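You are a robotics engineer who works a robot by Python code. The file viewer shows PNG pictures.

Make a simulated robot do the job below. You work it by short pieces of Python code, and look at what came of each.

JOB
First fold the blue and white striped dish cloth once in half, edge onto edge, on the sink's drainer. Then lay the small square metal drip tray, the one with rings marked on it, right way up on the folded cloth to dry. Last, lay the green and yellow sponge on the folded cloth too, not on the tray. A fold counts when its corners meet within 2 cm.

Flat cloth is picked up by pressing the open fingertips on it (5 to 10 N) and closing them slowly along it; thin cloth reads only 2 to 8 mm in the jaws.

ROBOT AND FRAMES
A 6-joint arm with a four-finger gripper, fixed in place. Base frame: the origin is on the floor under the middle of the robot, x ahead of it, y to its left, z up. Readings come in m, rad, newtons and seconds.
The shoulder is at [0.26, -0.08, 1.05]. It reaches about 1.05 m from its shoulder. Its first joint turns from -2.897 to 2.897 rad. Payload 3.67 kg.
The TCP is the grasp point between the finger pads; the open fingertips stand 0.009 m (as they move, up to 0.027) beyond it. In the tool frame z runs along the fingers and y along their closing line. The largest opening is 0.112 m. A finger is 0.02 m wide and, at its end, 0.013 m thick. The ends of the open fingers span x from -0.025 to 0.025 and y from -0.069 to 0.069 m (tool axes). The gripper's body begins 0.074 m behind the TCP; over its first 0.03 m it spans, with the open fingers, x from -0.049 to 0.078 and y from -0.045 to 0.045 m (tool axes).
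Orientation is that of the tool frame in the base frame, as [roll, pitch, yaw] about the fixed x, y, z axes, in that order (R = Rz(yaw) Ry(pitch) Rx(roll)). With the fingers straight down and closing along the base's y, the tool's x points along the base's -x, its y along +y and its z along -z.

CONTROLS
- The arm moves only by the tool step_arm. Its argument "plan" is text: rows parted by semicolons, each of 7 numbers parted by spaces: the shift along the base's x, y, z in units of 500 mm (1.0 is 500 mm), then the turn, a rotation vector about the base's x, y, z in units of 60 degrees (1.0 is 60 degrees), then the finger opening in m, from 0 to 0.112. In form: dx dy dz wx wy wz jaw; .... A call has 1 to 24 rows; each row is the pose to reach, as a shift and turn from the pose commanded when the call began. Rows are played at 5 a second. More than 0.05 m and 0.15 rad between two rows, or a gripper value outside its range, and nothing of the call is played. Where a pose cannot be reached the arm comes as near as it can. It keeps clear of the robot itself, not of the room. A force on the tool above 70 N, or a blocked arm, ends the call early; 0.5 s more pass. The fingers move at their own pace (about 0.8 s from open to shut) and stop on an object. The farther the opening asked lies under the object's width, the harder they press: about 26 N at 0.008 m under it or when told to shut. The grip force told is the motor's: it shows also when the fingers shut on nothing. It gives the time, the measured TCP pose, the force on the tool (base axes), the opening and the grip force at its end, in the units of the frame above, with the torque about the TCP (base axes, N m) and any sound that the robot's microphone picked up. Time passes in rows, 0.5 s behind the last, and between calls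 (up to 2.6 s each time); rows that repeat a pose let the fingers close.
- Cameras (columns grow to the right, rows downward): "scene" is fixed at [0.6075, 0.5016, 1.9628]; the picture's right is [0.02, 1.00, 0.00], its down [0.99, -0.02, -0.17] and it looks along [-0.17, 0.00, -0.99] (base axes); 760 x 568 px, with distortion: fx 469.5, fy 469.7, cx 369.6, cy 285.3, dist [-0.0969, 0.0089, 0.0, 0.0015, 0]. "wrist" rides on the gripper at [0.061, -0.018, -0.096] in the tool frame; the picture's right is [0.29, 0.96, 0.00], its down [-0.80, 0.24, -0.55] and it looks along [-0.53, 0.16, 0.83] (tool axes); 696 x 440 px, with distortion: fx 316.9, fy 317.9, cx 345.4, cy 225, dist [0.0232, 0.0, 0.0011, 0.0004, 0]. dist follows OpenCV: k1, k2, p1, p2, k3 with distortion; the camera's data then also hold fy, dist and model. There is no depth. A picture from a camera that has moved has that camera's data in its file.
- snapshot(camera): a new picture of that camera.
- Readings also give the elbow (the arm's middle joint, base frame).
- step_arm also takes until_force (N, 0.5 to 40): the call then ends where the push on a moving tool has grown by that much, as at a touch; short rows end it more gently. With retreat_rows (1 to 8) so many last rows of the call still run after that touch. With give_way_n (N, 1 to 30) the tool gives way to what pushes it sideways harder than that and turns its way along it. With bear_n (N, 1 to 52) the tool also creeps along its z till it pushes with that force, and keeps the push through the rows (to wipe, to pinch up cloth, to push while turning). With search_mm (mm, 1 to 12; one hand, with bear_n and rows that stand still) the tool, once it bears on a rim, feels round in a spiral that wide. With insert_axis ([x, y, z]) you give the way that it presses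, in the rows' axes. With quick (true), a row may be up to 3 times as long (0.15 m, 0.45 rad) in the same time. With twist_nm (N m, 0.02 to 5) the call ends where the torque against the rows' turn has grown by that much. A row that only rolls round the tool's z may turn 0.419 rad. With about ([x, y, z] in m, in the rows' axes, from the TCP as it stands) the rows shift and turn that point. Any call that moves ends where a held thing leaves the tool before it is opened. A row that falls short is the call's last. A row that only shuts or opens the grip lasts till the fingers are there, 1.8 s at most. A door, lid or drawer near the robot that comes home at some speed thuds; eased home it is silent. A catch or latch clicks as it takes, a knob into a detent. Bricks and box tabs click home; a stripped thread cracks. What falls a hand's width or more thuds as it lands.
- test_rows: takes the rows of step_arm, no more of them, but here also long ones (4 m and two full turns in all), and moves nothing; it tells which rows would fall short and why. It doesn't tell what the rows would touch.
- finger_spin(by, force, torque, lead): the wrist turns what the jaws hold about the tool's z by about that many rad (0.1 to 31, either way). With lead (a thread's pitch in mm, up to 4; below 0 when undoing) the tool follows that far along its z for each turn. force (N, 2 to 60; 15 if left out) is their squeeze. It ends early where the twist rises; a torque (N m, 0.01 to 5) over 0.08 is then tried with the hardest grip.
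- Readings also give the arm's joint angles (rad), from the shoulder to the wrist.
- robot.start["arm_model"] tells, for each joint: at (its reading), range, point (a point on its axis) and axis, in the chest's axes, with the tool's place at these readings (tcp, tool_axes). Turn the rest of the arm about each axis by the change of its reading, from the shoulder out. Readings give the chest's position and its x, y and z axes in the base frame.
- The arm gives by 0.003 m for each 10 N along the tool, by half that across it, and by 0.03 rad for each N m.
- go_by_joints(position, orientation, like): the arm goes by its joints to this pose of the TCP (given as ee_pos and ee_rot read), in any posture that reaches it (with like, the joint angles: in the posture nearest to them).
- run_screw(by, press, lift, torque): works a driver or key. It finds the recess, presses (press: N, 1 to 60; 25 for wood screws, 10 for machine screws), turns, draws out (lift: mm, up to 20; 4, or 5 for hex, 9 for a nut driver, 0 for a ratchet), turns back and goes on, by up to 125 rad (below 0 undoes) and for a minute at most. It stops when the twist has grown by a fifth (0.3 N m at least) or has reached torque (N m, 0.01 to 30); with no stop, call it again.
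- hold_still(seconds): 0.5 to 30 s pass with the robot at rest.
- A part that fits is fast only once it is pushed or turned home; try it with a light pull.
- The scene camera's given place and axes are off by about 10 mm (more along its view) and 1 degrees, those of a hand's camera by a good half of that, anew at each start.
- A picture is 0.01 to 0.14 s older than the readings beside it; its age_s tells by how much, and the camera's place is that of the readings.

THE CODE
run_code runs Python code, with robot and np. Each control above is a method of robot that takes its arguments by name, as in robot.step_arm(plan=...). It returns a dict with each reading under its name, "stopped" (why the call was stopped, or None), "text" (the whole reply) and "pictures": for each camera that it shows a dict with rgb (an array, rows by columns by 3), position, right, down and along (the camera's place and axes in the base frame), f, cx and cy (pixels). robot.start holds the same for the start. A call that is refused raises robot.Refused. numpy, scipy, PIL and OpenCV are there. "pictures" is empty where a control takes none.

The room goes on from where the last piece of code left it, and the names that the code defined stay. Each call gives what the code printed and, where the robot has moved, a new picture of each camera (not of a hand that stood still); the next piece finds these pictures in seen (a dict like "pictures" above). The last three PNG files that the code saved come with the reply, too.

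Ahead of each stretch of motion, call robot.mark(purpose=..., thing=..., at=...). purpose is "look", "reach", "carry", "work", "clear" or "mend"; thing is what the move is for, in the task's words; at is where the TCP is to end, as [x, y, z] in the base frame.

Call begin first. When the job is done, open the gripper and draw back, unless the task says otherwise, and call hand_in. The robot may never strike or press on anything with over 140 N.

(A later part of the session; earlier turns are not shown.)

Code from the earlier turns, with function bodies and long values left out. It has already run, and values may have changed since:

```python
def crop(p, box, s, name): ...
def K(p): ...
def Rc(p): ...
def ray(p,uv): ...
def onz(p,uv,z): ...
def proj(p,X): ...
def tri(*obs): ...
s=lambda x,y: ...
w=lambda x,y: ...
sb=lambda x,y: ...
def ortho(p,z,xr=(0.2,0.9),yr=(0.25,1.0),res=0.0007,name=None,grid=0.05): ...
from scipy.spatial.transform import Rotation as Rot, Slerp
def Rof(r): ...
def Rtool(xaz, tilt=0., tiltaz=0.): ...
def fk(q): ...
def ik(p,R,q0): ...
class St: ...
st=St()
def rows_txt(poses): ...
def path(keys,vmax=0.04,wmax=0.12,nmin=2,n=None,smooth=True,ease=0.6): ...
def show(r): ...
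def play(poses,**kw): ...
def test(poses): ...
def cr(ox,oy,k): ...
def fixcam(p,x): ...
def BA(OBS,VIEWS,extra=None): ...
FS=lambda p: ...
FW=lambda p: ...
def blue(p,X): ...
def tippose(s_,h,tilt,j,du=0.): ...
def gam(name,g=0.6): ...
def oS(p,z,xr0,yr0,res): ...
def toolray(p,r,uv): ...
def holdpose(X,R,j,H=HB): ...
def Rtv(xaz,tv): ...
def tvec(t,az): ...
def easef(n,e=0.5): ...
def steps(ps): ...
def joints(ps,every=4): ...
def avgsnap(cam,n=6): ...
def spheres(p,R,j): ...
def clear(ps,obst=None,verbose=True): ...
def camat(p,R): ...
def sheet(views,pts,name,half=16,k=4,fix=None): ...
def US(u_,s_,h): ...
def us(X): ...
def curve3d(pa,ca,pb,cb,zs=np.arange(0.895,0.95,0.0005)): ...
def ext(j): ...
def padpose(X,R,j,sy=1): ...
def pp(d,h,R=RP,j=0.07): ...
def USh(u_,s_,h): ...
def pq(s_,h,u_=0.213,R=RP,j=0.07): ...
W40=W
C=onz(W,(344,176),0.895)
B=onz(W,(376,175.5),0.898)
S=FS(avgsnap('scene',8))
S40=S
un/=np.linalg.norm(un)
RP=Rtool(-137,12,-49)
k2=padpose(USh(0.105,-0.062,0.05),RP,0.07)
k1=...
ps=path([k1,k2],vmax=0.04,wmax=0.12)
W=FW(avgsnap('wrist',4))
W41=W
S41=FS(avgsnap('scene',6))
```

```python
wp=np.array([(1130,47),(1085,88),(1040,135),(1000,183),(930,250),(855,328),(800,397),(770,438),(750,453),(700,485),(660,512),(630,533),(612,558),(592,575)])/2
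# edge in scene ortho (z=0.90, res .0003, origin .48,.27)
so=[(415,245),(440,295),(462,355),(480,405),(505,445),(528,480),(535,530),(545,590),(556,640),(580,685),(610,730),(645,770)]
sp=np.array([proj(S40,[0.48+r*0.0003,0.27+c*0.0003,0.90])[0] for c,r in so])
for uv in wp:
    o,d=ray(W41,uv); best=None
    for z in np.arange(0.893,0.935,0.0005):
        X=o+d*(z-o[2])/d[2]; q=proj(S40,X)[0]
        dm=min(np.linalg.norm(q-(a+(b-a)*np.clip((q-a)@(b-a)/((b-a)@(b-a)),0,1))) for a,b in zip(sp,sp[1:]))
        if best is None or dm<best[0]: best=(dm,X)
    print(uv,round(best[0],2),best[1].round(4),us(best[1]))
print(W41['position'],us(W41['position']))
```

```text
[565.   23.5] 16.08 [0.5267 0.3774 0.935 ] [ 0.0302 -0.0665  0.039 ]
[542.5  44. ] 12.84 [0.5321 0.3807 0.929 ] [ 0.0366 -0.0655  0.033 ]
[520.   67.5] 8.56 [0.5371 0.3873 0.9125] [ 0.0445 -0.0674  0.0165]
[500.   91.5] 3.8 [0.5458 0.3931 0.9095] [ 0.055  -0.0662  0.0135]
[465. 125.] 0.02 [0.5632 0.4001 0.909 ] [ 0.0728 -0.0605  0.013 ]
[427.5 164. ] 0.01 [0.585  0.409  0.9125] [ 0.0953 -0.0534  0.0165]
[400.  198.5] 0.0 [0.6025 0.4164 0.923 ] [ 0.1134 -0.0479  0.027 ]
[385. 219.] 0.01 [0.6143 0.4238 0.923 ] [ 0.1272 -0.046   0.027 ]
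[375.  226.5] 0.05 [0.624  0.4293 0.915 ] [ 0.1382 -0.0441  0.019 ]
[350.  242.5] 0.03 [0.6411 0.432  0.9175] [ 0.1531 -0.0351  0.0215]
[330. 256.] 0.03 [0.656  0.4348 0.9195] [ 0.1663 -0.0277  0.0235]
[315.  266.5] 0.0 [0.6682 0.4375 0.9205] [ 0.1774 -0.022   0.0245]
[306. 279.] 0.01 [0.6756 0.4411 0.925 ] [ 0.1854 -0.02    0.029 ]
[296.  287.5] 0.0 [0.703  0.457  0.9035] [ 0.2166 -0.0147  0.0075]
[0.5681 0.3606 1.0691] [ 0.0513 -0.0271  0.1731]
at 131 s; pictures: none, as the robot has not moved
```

```python
RP=Rtool(-151,12,-60)
ka=padpose(USh(0.102,-0.0645,0.022),RP,0.07); kb=padpose(USh(0.102,-0.0640,0.008),RP,0.07)
robot.mark(purpose='mend',thing='dish cloth',at=kb[0].round(3).tolist())
ps=path([ka,kb],vmax=0.012,wmax=0.08)
print(len(ps),steps(ps))
r=play(ps)
W=FW(avgsnap('wrist',4)); W42=W
crop(W,(0,0,696,440),2,'b.png'); gam('b.png',0.7)
```

```text
6 (np.float64(0.009243449537454691), 0.08433202578362965)
t 132.5 pos [0.5983, 0.3955, 0.933] rot [-2.936, 0.002, -2.633] F [-0.7, -0.6, 1.0] T [0.01, 0.04, 0.0] gap 0.0706 grip 0.1 stopped None
    joint angles: [-1.138, 0.621, 0.0, 1.662, -0.201, 0.988, 0.75] | joints allow a turn about the tool's z of: [2.269, -3.665]
at 132 s; pictures: scene, wrist, b.png
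```

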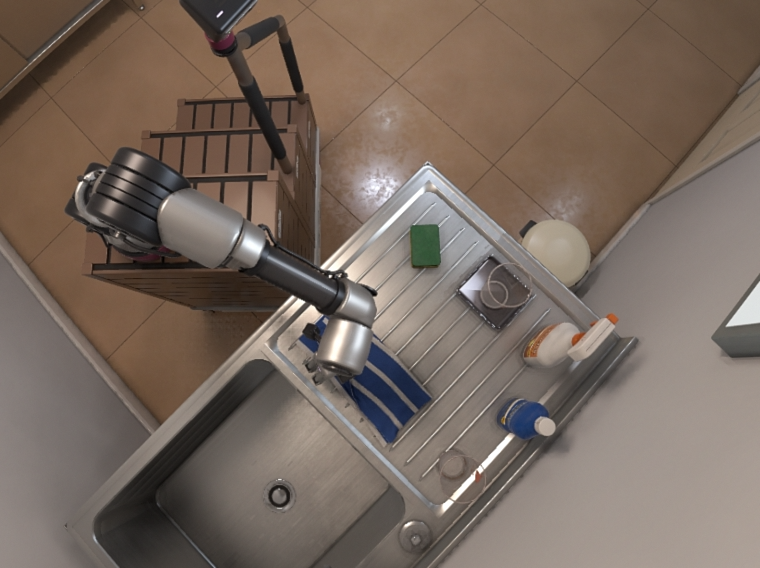

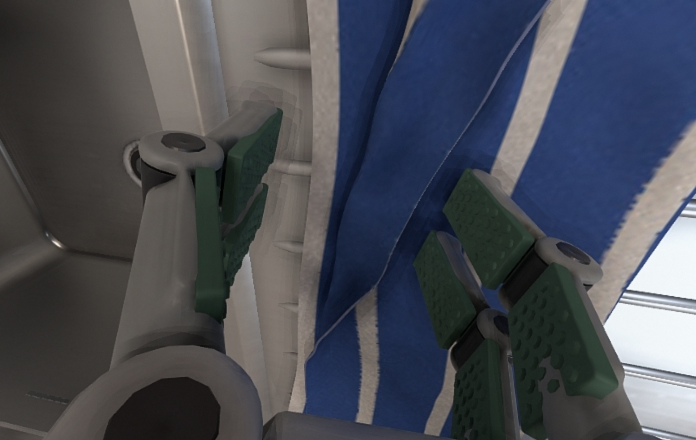

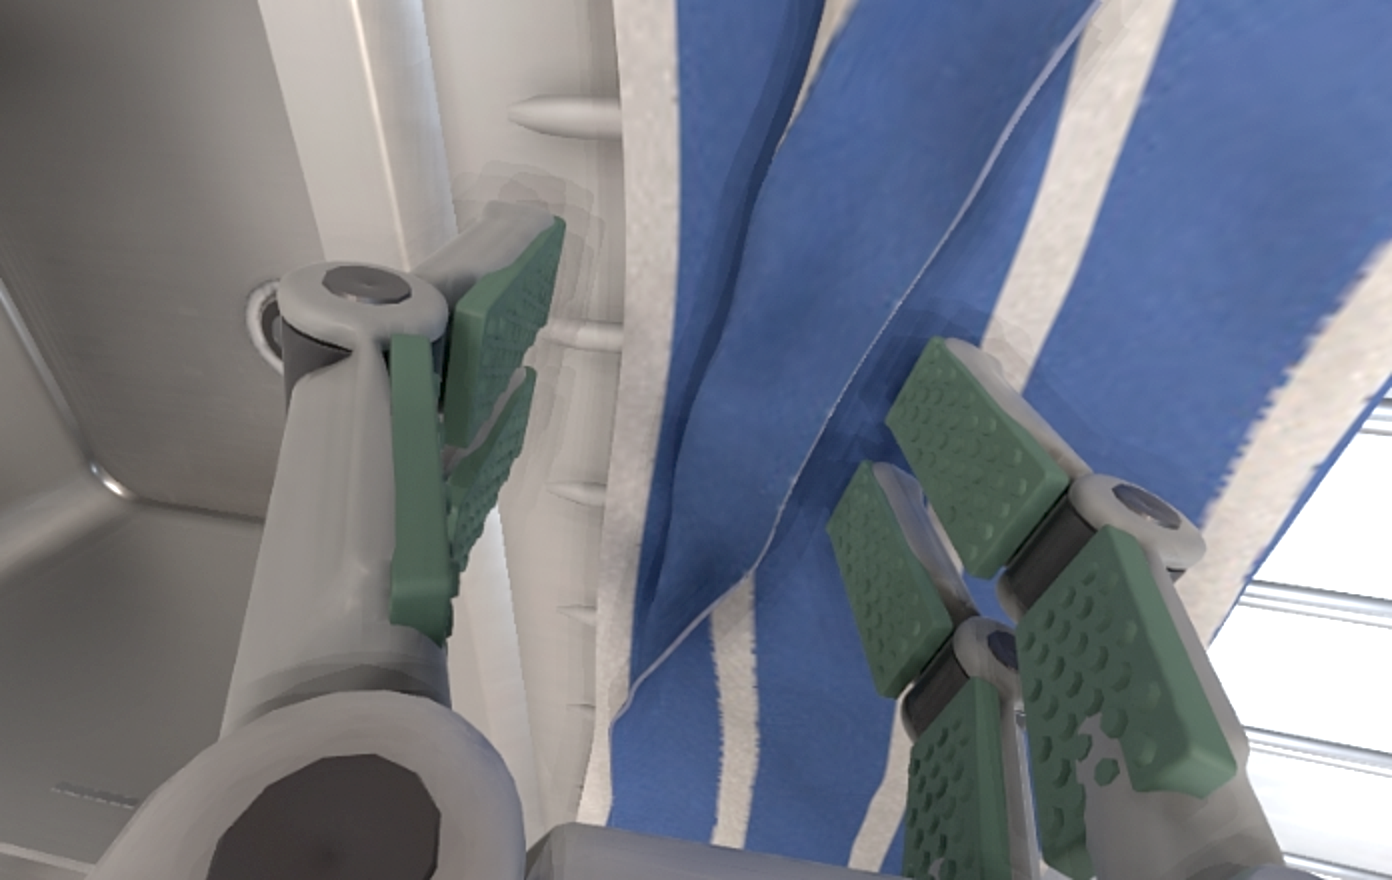

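```python
wp2=np.array([(1098,0),(1050,65),(1010,125),(975,190),(935,255),(890,318),(850,380),(820,435),(790,495),(770,545),(752,572),(700,618),(660,658),(632,690)])/2
curve3d(W42,wp2,W41,wp); print()
curve3d(W42,wp2[3:],S40,sp)
print(us(st.p+st.R@np.array([0.025,0.035,ext(.07)])),us(st.p+st.R@np.array([-0.025,0.035,ext(.07)])))
r=st.last; Rm=Rof(r); print(us(np.array(r['ee_pos'])+Rm@np.array([0,0.035,ext(.07)])))
print(us(tri((W42,(936/2,338/2)),(W42,(936/2,338/2)+np.array([0,0.001])))[0]) if False else proj(W42,np.array(r['ee_pos'])+Rm@np.array([0.025,0.035,ext(.07)]))*2)
```

```text
[549.   0.] [0.5141 0.3823 0.895 ] [ 0.0237 -0.0782 -0.001 ] 0.77
[525.   32.5] [0.5274 0.3818 0.9175] [ 0.0336 -0.0693  0.0215] 0.04
[505.   62.5] [0.5356 0.3832 0.9255] [ 0.0408 -0.0652  0.0295] 0.08
[487.5  95. ] [0.5423 0.3896 0.915 ] [ 0.0501 -0.0658  0.019 ] 0.08
[467.5 127.5] [0.5516 0.3918 0.9235] [ 0.0586 -0.0615  0.0275] 0.07
[445. 159.] [0.5593 0.3894 0.944 ] [ 0.063  -0.0548  0.048 ] 0.11
[425. 190.] [0.5686 0.3939 0.942 ] [ 0.073  -0.0523  0.046 ] 0.08
[410.  217.5] [0.5862 0.4089 0.9155] [ 0.0961 -0.0526  0.0195] 0.1
[395.  247.5] [0.5971 0.414  0.9205] [ 0.1078 -0.0495  0.0245] 0.01
[385.  272.5] [0.6141 0.4268 0.91  ] [ 0.129  -0.0484  0.014 ] 0.04
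[376. 286.] [0.6249 0.4325 0.9065] [ 0.141  -0.0459  0.0105] 0.04
[350. 309.] [0.6548 0.4429 0.896 ] [ 0.1706 -0.0348 -0.    ] 0.03
[330. 329.] [0.6743 0.4469 0.898 ] [ 0.1881 -0.0253  0.002 ] 0.06
[316. 345.] [0.6707 0.4391 0.917 ] [ 0.1804 -0.0217  0.021 ] 0.3

[487.5  95. ] [0.5413 0.3941 0.895 ] [ 0.0521 -0.0699 -0.001 ] 5.34
[467.5 127.5] [0.5521 0.3958 0.9085] [ 0.0615 -0.0643  0.0125] 0.82
[445. 159.] [0.5641 0.4004 0.908 ] [ 0.0737 -0.0601  0.012 ] 0.03
[425. 190.] [0.5769 0.4058 0.908 ] [ 0.087  -0.0562  0.012 ] 0.07
[410.  217.5] [0.5869 0.4097 0.9135] [ 0.0972 -0.0528  0.0175] 0.04
[395.  247.5] [0.5971 0.414  0.9205] [ 0.1078 -0.0495  0.0245] 0.05
[385.  272.5] [0.605  0.4182 0.926 ] [ 0.1165 -0.0476  0.03  ] 0.09
[376. 286.] [0.6162 0.4248 0.92  ] [ 0.1294 -0.0455  0.024 ] 0.05
[350. 309.] [0.6392 0.4315 0.915 ] [ 0.1513 -0.0359  0.019 ] 0.06
[330. 329.] [0.6551 0.4343 0.9175] [ 0.1653 -0.028   0.0215] 0.07
[316. 345.] [0.6678 0.4374 0.9195] [ 0.1771 -0.0222  0.0235] 0.05
[ 0.0774 -0.0687  0.0079] [ 0.1266 -0.0593  0.0081]
[ 0.1024 -0.0636  0.0075]
[[925.454  338.9804]]
at 132 s; pictures: none, as the robot has not moved
```

```python
ks=[padpose(USh(0.100,-0.048,0.0085),RP,0.07),padpose(USh(0.098,-0.032,0.013),RP,0.07),padpose(USh(0.097,-0.018,0.012),RP,0.07)]
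robot.mark(purpose='mend',thing='dish cloth',at=ks[-1][0].round(3).tolist())
ps=path(ks,vmax=0.006,ease=0.3); print(len(ps))
r=play(ps)
W=FW(avgsnap('wrist',4)); W43=W; S43=FS(avgsnap('scene',4))
crop(W,(0,0,696,440),2,'b.png'); gam('b.png',0.7)
ortho(S43,0.898,xr=(0.38,0.88),yr=(0.22,0.72),res=0.0005,name='a.png')
```

```text
9
t 134.6 pos [0.6244, 0.3565, 0.937] rot [-2.937, 0.001, -2.632] F [-0.1, -0.8, 0.5] T [0.03, 0.01, 0.02] gap 0.0706 grip 0.1 stopped None
    joint angles: [-1.068, 0.579, 0.0, 1.728, -0.215, 0.951, 0.695] | joints allow a turn about the tool's z of: [2.269, -3.665]
at 135 s; pictures: scene, wrist, b.png, a.png
```

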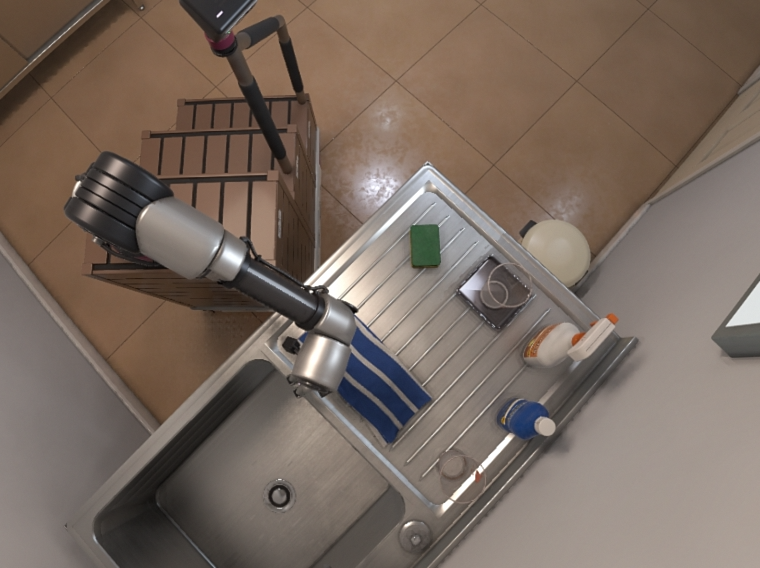

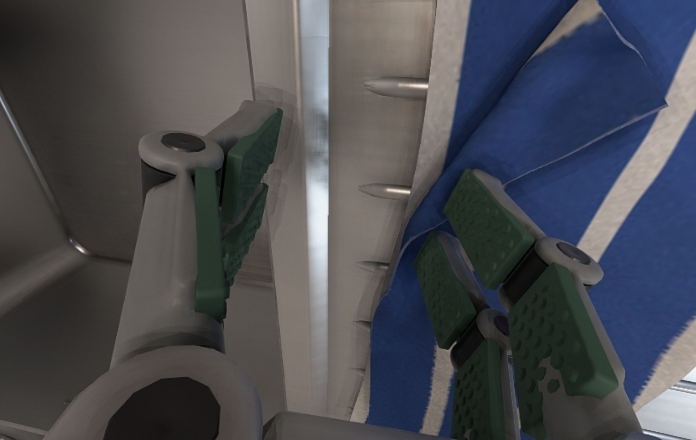

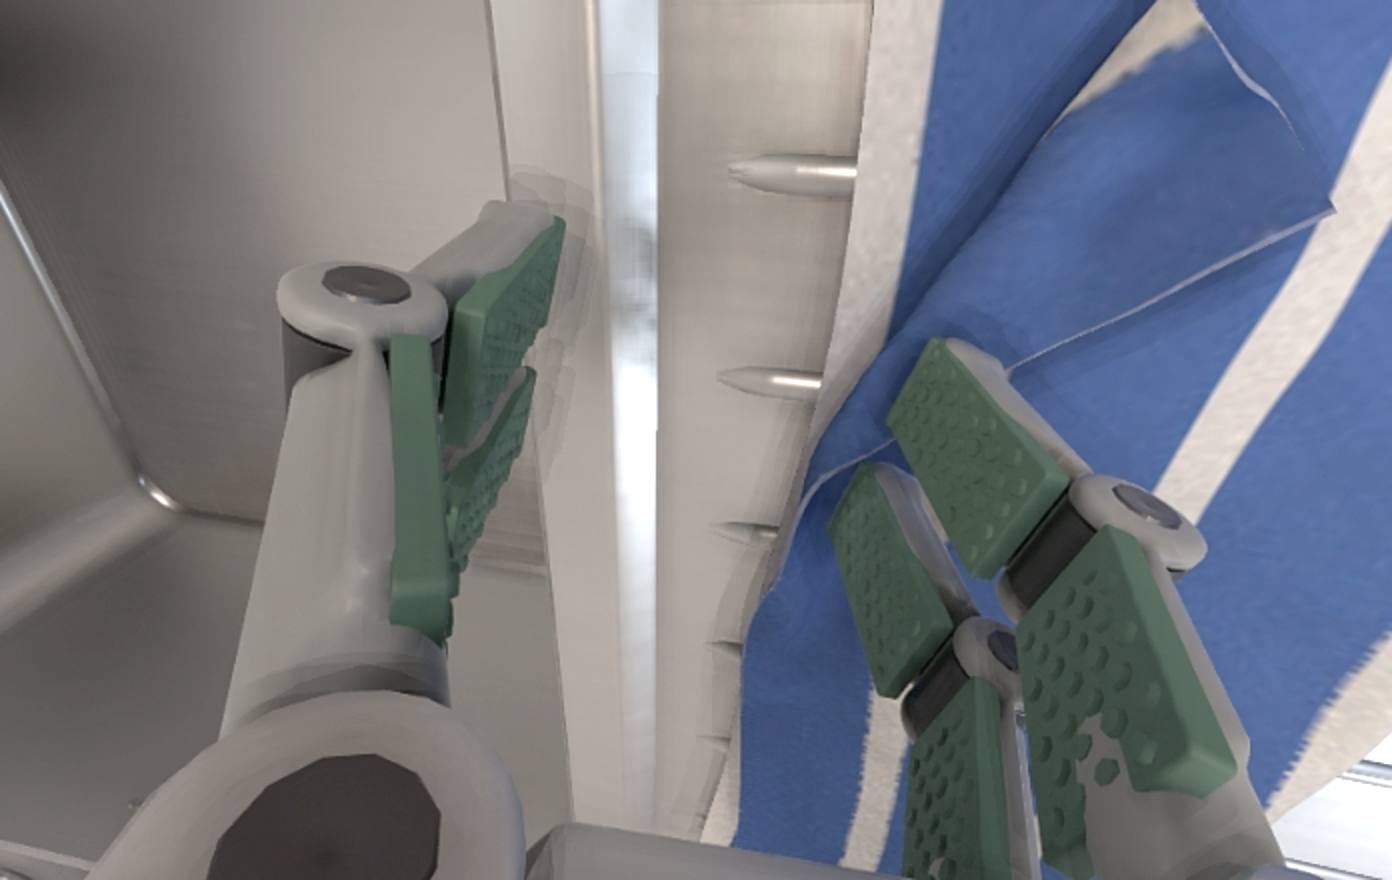

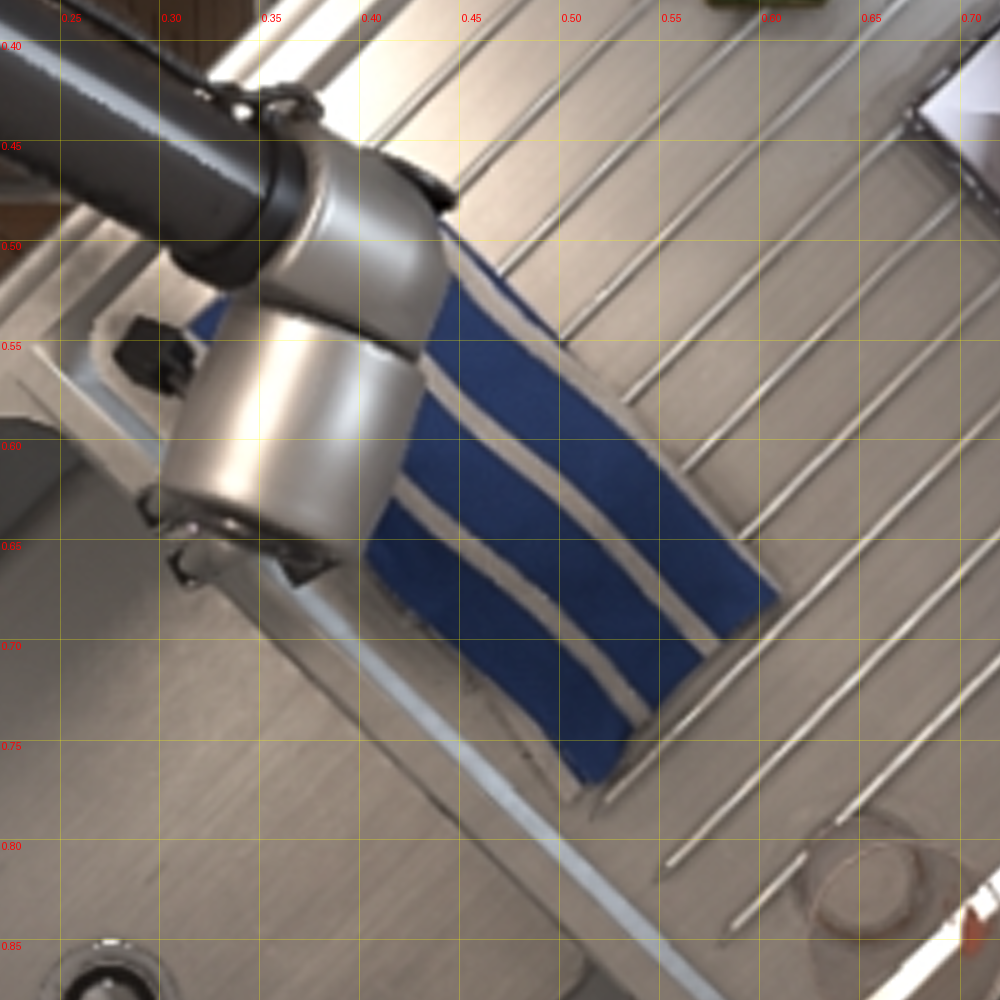

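```python
ortho(W43,0.903,xr=(0.48,0.70),yr=(0.27,0.49),res=0.00022,name='c.png',grid=0.02); gam('c.png',0.7)
for uv in [(1335,210),(1180,285),(1010,368),(890,442),(810,490),(1200,10),(1265,92)]:
    print(uv,[us(onz(W43,np.array(uv)/2,z)) for z in (0.900,0.91)])
```

```text
(1335, 210) [array([ 0.044, -0.077,  0.004]), array([ 0.0433, -0.0708,  0.014 ])]
(1180, 285) [array([ 0.0589, -0.0614,  0.004 ]), array([ 0.0571, -0.0563,  0.014 ])]
(1010, 368) [array([ 0.0794, -0.04  ,  0.004 ]), array([ 0.076 , -0.0366,  0.014 ])]
(890, 442) [array([ 0.1009, -0.0223,  0.004 ]), array([ 0.0958, -0.0203,  0.014 ])]
(810, 490) [array([ 0.1177, -0.0081,  0.004 ]), array([ 0.1113, -0.0072,  0.014 ])]
(1200, 10) [array([ 0.0204, -0.045 ,  0.004 ]), array([ 0.0215, -0.0412,  0.014 ])]
(1265, 92) [array([ 0.0294, -0.0588,  0.004 ]), array([ 0.0299, -0.0539,  0.014 ])]
at 135 s; pictures: c.png
```

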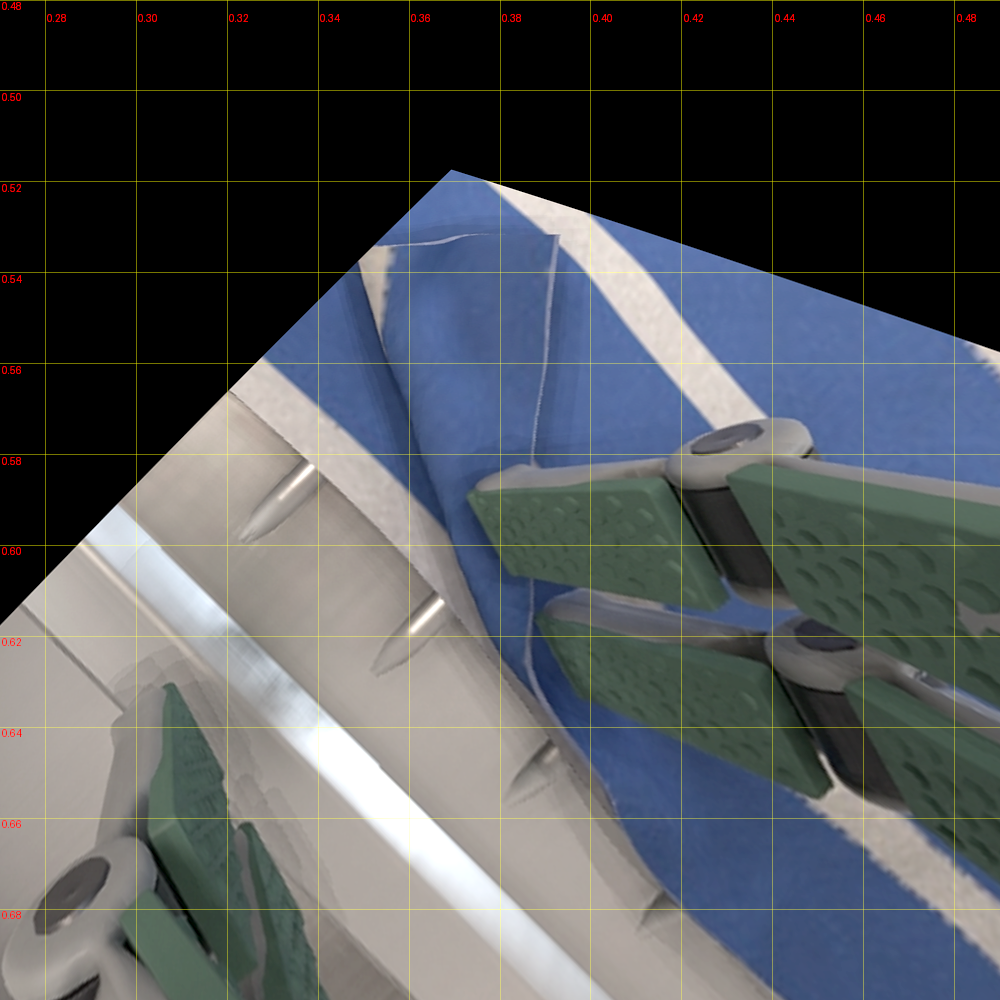

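```python
RP2=Rtool(-170,12,-79)
k1=padpose(USh(0.097,-0.018,0.035),RP,0.07)
k2=padpose([0.585,0.402,0.896+0.036],RP2,0.07)
robot.mark(purpose='mend',thing='dish cloth',at=k2[0].round(3).tolist())
ps=path([k1,k2],vmax=0.014,wmax=0.1); print(len(ps),steps(ps))
r=play(ps)
W=FW(avgsnap('wrist',4)); W44=W; S44=FS(avgsnap('scene',4))
crop(W,(0,0,696,440),2,'b.png'); gam('b.png',0.7)
ortho(W44,0.903,xr=(0.48,0.70),yr=(0.27,0.49),res=0.00022,name='c.png',grid=0.02); gam('c.png',0.7)
```

```text
7 (np.float64(0.01134033243425134), 0.10225772252011135)
t 136.3 pos [0.591, 0.3725, 0.963] rot [-2.931, 0.004, -2.967] F [0.1, 0.5, 0.2] T [-0.01, 0.02, 0.0] gap 0.0706 grip 0.1 stopped None
    joint angles: [-1.117, 0.567, 0.0, 1.663, -0.145, 1.084, 1.021] | joints allow a turn about the tool's z of: [1.92, -4.014]
at 136 s; pictures: scene, wrist, b.png, c.png
```

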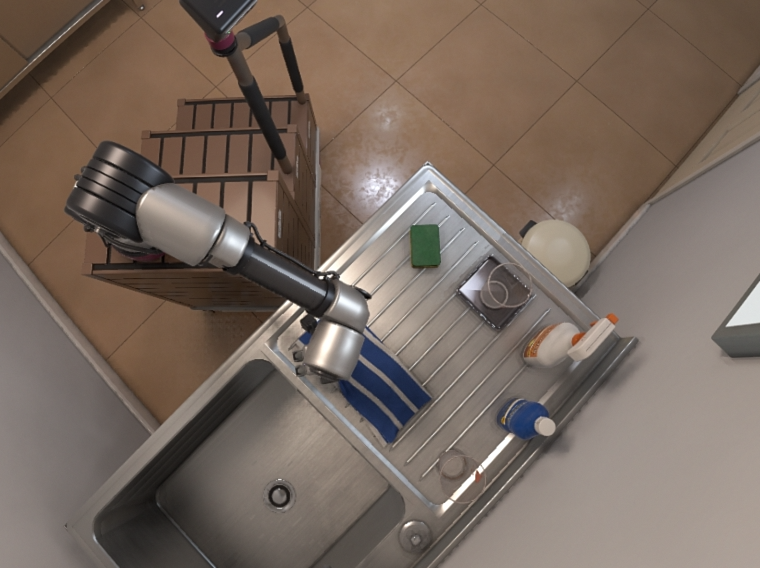

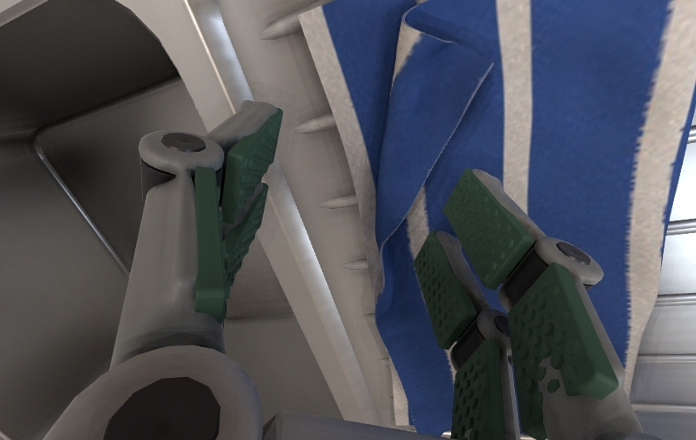

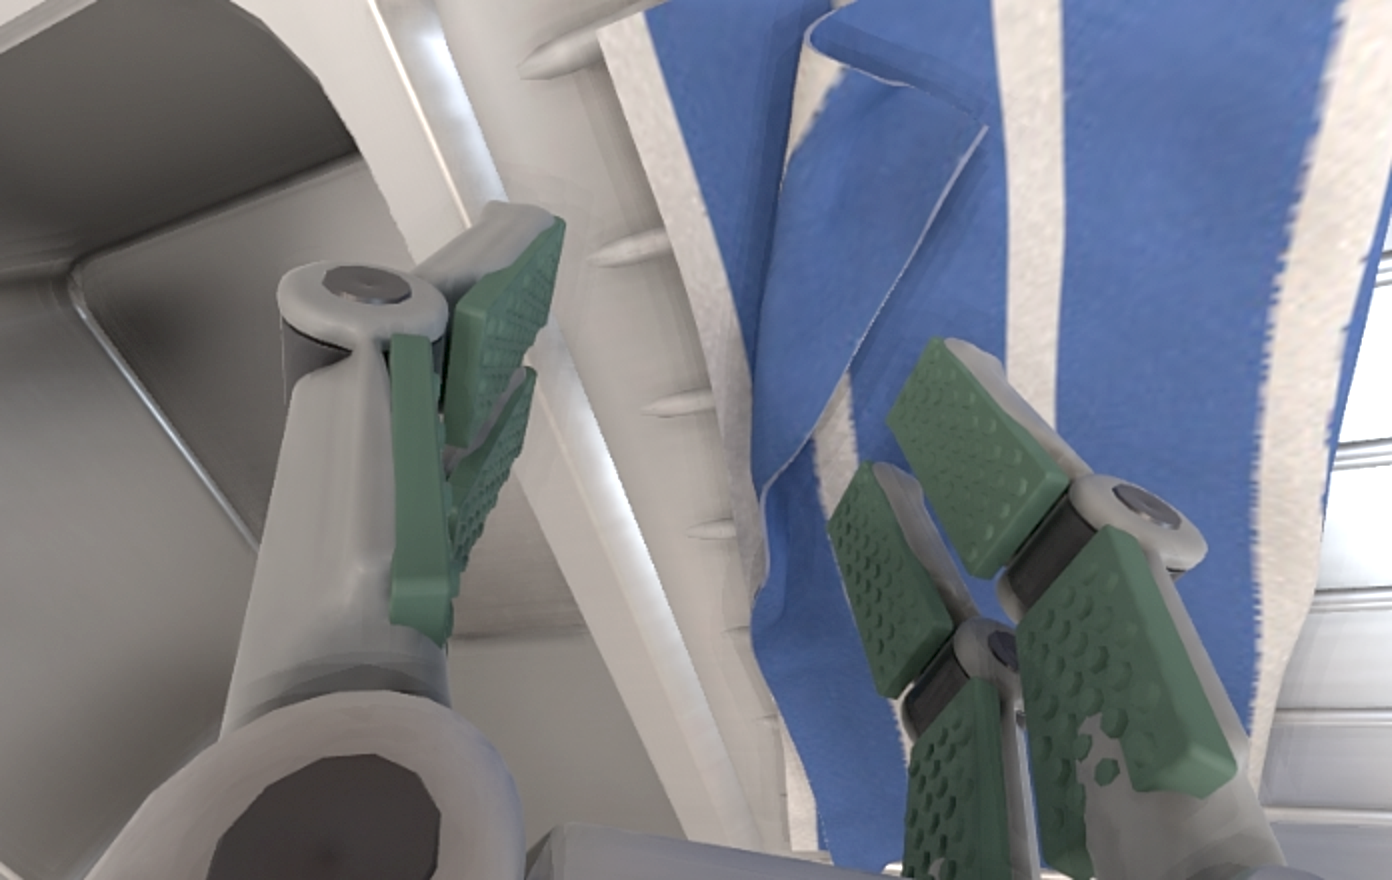

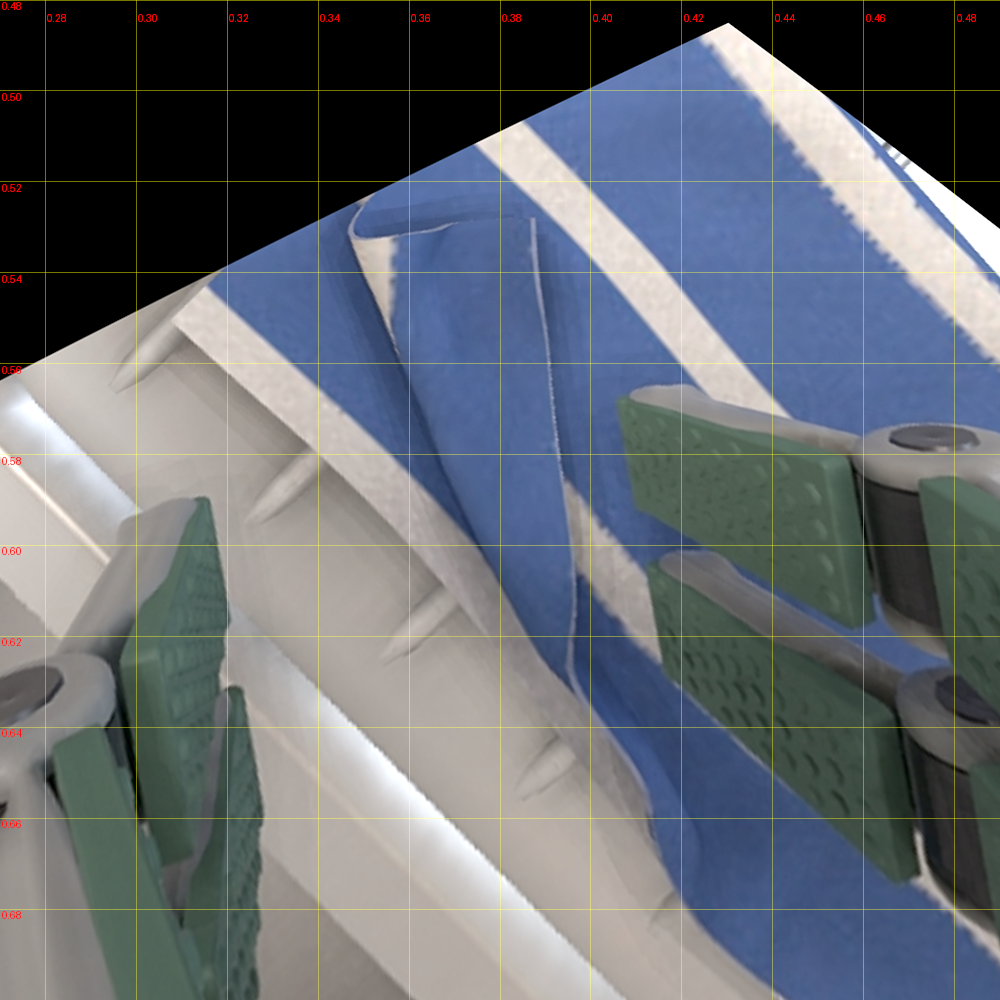

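```python
RP3=Rtool(-175,10,-85)
H=lambda x,y,h,R=RP3,j=0.07: padpose([x,y,0.896+h],R,j)
robot.mark(purpose='mend',thing='dish cloth',at=H(0.592,0.365,0.013)[0].round(3).tolist())
ps=path([H(0.590,0.405,0.018),H(0.590,0.404,0.0072)],vmax=0.011,wmax=0.08)
p0=(st.p.copy(),st.R.copy(),st.j)
st.p,st.R,st.j=ps[-1]
ps2=path([H(0.5905,0.386,0.0075),H(0.591,0.376,0.009)],vmax=0.006,ease=0.3)
st.p,st.R,st.j=p0
print(len(ps),len(ps2))
r=play(ps+ps2)
W=FW(avgsnap('wrist',4)); W45=W
crop(W,(0,0,696,440),2,'b.png'); gam('b.png',0.7)
```

```text
4 6
t 138.7 pos [0.5961, 0.3439, 0.9333] rot [-2.969, 0.003, -3.053] F [-0.3, -0.3, -0.4] T [-0.01, 0.0, -0.02] gap 0.0706 grip 0.0 stopped None
    joint angles: [-1.075, 0.553, 0.0, 1.768, -0.119, 0.967, 1.063] | joints allow a turn about the tool's z of: [1.92, -4.014]
at 139 s; pictures: scene, wrist, b.png
```

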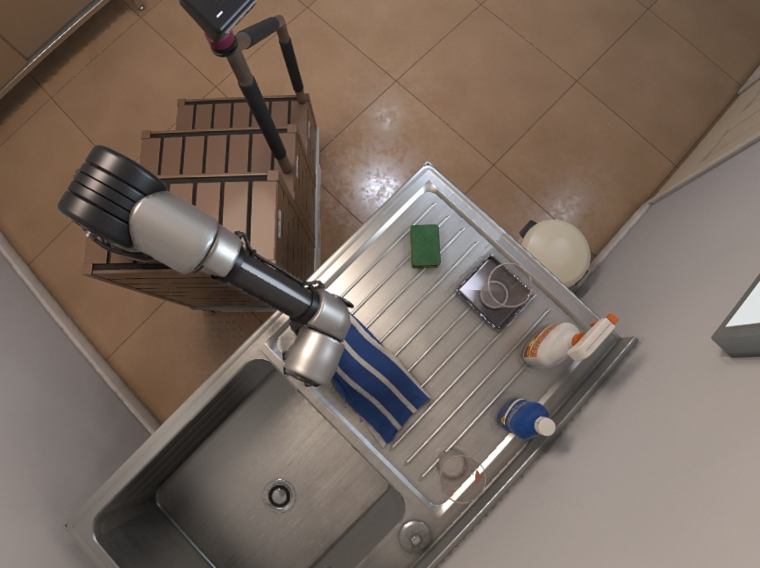

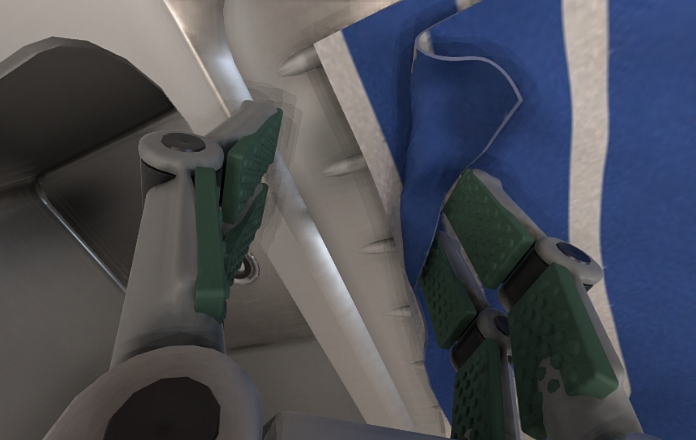

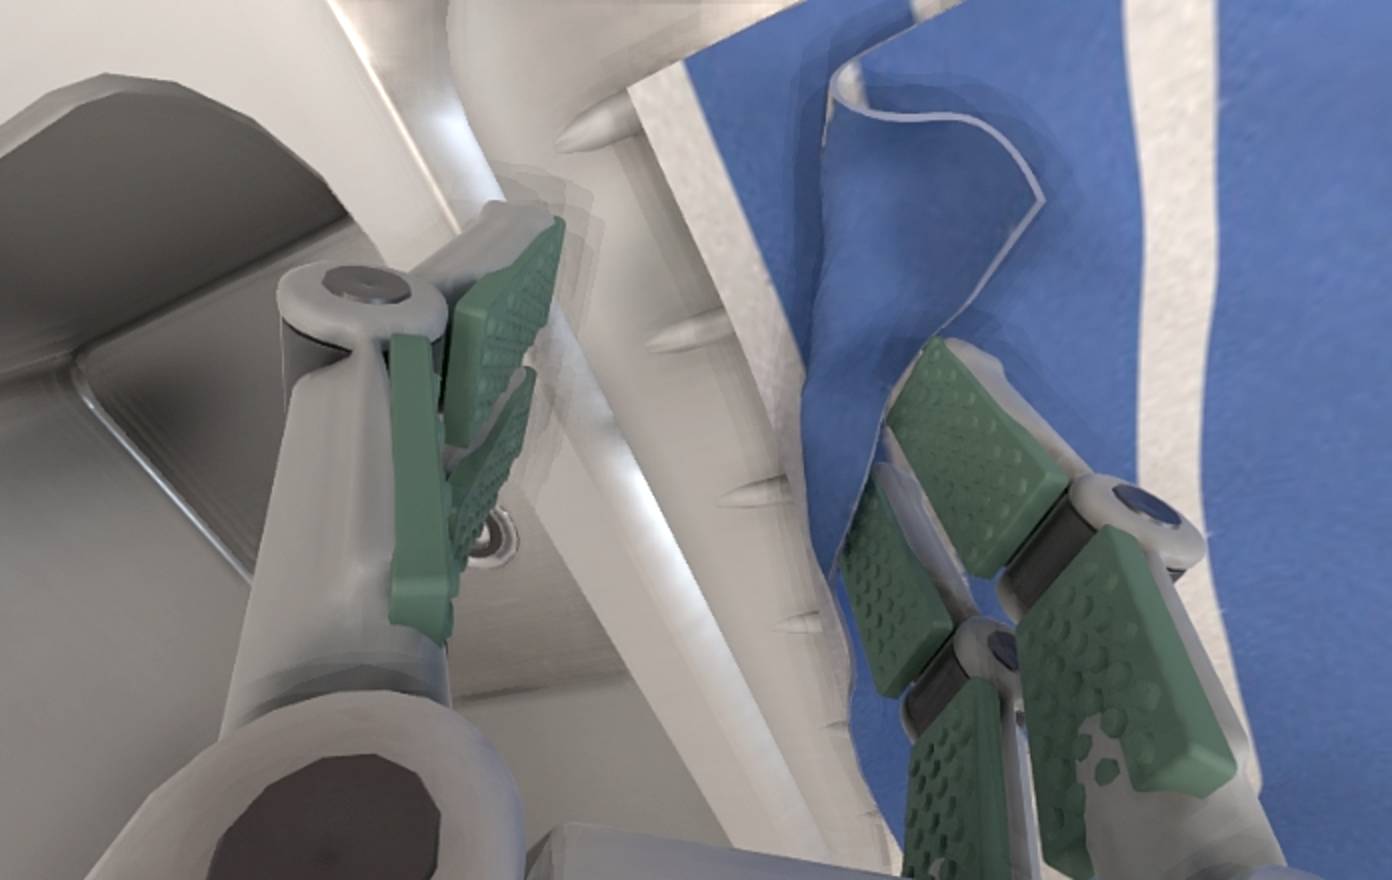

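```python
ks=[H(0.5915,0.371,0.0155,Rtool(-175,13,-85)),H(0.593,0.360,0.020,Rtool(-175,16,-85))]
robot.mark(purpose='mend',thing='dish cloth',at=ks[-1][0].round(3).tolist())
ps=path(ks,vmax=0.005,wmax=0.03,ease=0.3); print(len(ps))
r=play(ps)
W=FW(avgsnap('wrist',4)); W46=W; S46=FS(avgsnap('scene',4))
crop(W,(0,0,696,440),2,'b.png'); gam('b.png',0.7)
ortho(S46,0.898,xr=(0.38,0.88),yr=(0.22,0.72),res=0.0005,name='a.png')
```

```text
5
t 140.1 pos [0.5957, 0.3325, 0.9475] rot [-2.863, 0.003, -3.054] F [1.1, 0.0, -0.5] T [0.02, 0.01, 0.0] gap 0.0706 grip 0.1 stopped None
    joint angles: [-1.086, 0.559, 0.0, 1.74, -0.171, 1.082, 1.096] | joints allow a turn about the tool's z of: [1.92, -4.014]
at 140 s; pictures: scene, wrist, b.png, a.png
```

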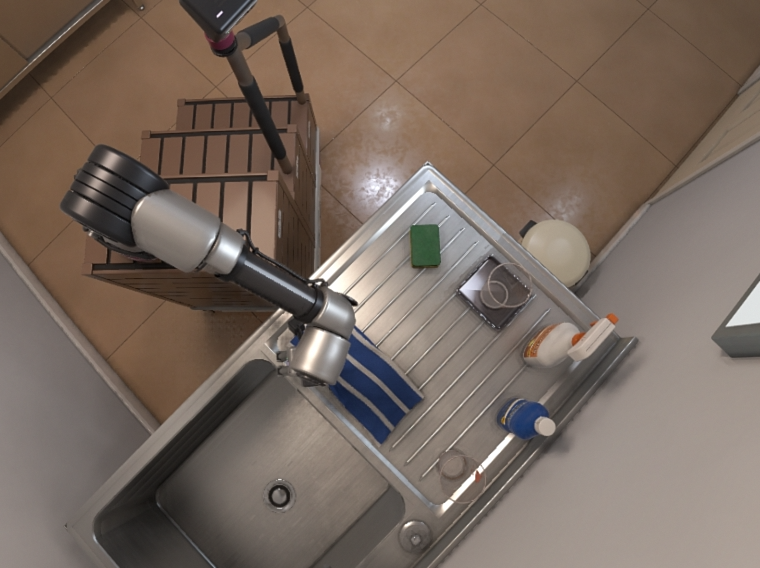

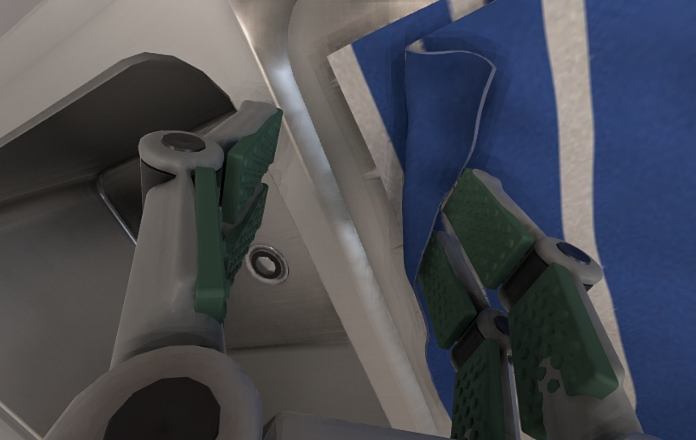

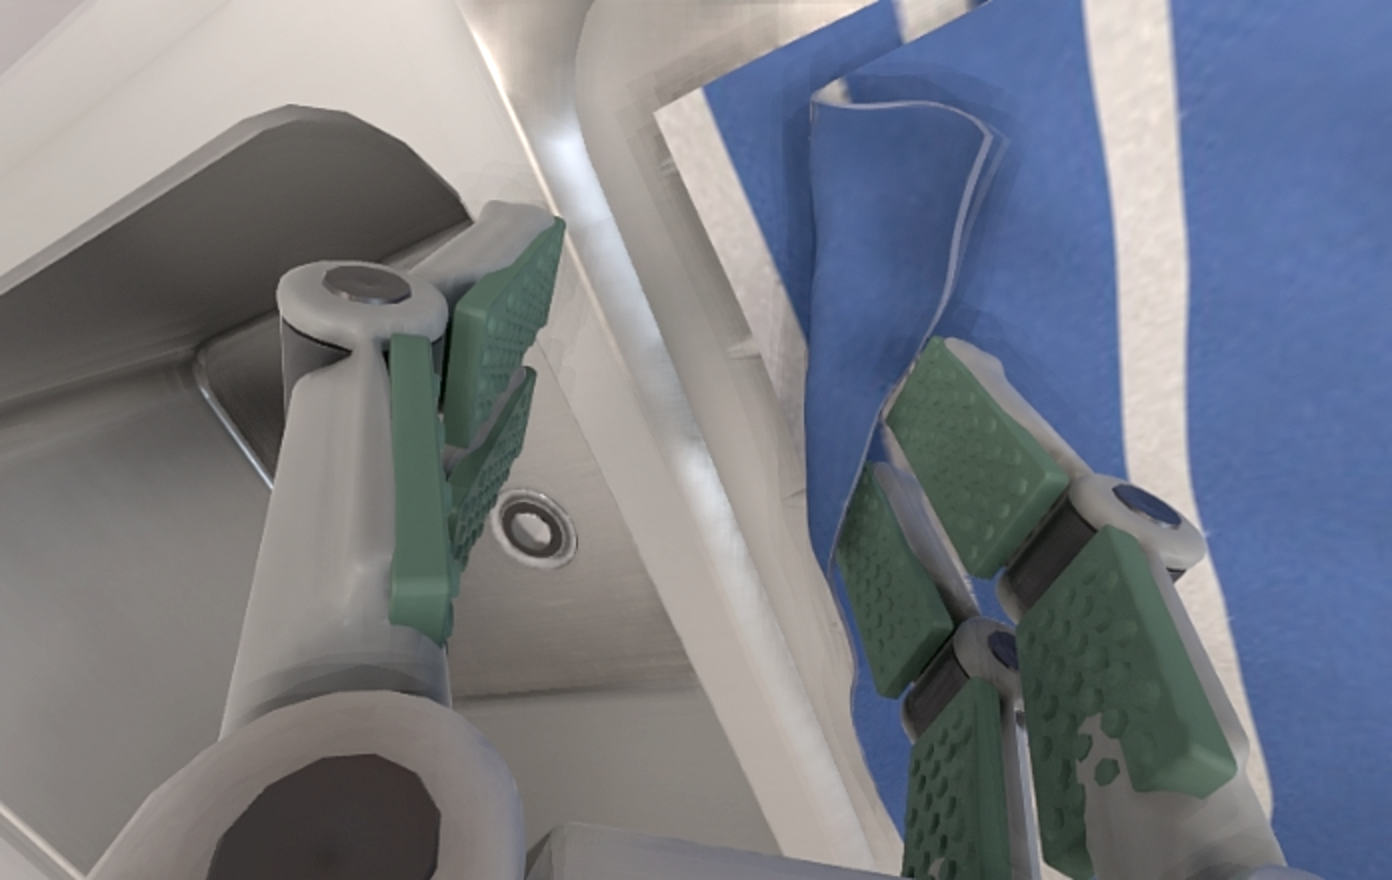

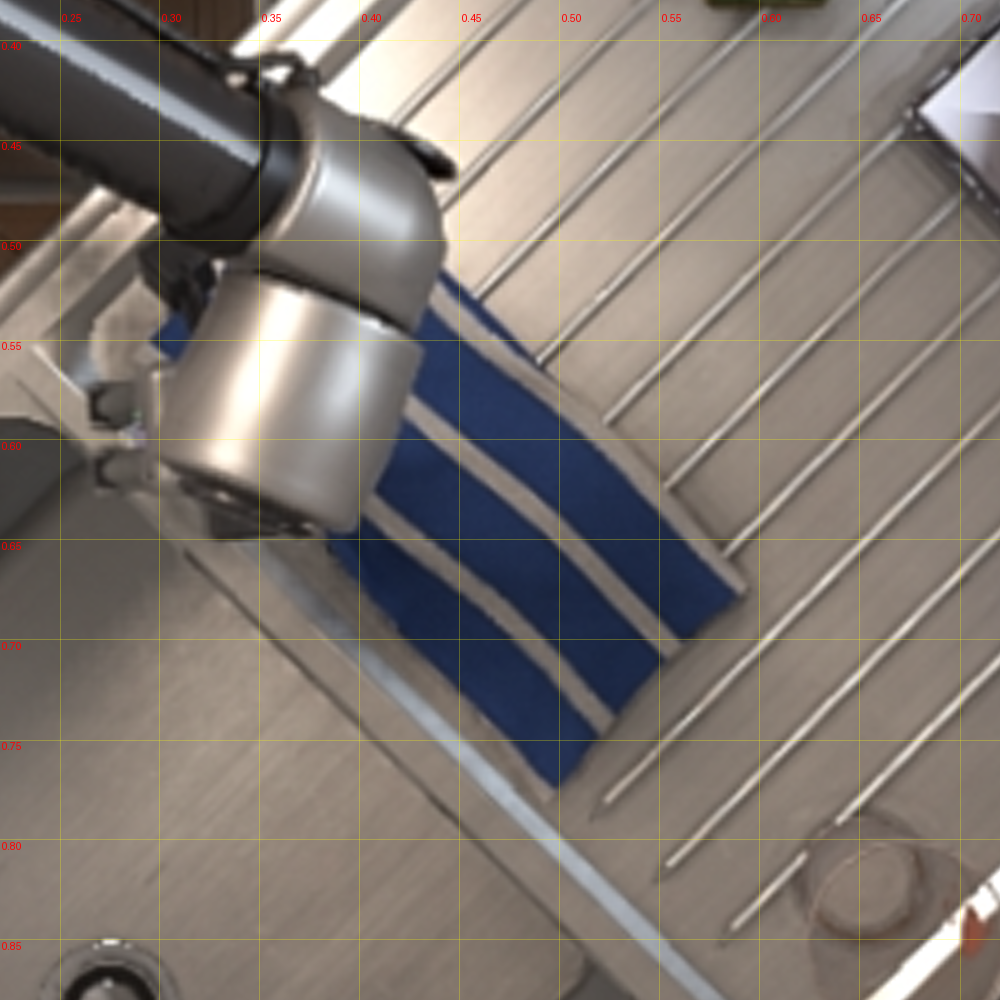

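```python
def NF(x,y,h,R,j=0.07): return padpose(np.array([x,y,0.896+h])-0.015*R[:,0],R,j)
ks=[NF(0.578,0.356,0.0265,Rtool(-171,22,-81)),NF(0.579,0.350,0.031,Rtool(-166,28,-76))]
robot.mark(purpose='mend',thing='dish cloth',at=ks[-1][0].round(3).tolist())
ps=path(ks,vmax=0.006,wmax=0.06,ease=0.3); print(len(ps))
r=play(ps)
W=FW(avgsnap('wrist',4)); W47=W; S47=FS(avgsnap('scene',4))
crop(W,(0,0,696,440),2,'b.png'); gam('b.png',0.7)
ortho(S47,0.898,xr=(0.38,0.88),yr=(0.22,0.72),res=0.0005,name='a.png')
```

```text
6
t 142.0 pos [0.6, 0.3343, 0.9638] rot [-2.653, -0.001, -2.893] F [-0.2, -0.3, 0.6] T [0.01, -0.01, -0.01] gap 0.0706 grip 0.1 stopped None
    joint angles: [-1.141, 0.614, 0.0, 1.665, -0.314, 1.269, 1.049] | joints allow a turn about the tool's z of: [1.92, -4.014]
at 142 s; pictures: scene, wrist, b.png, a.png
```

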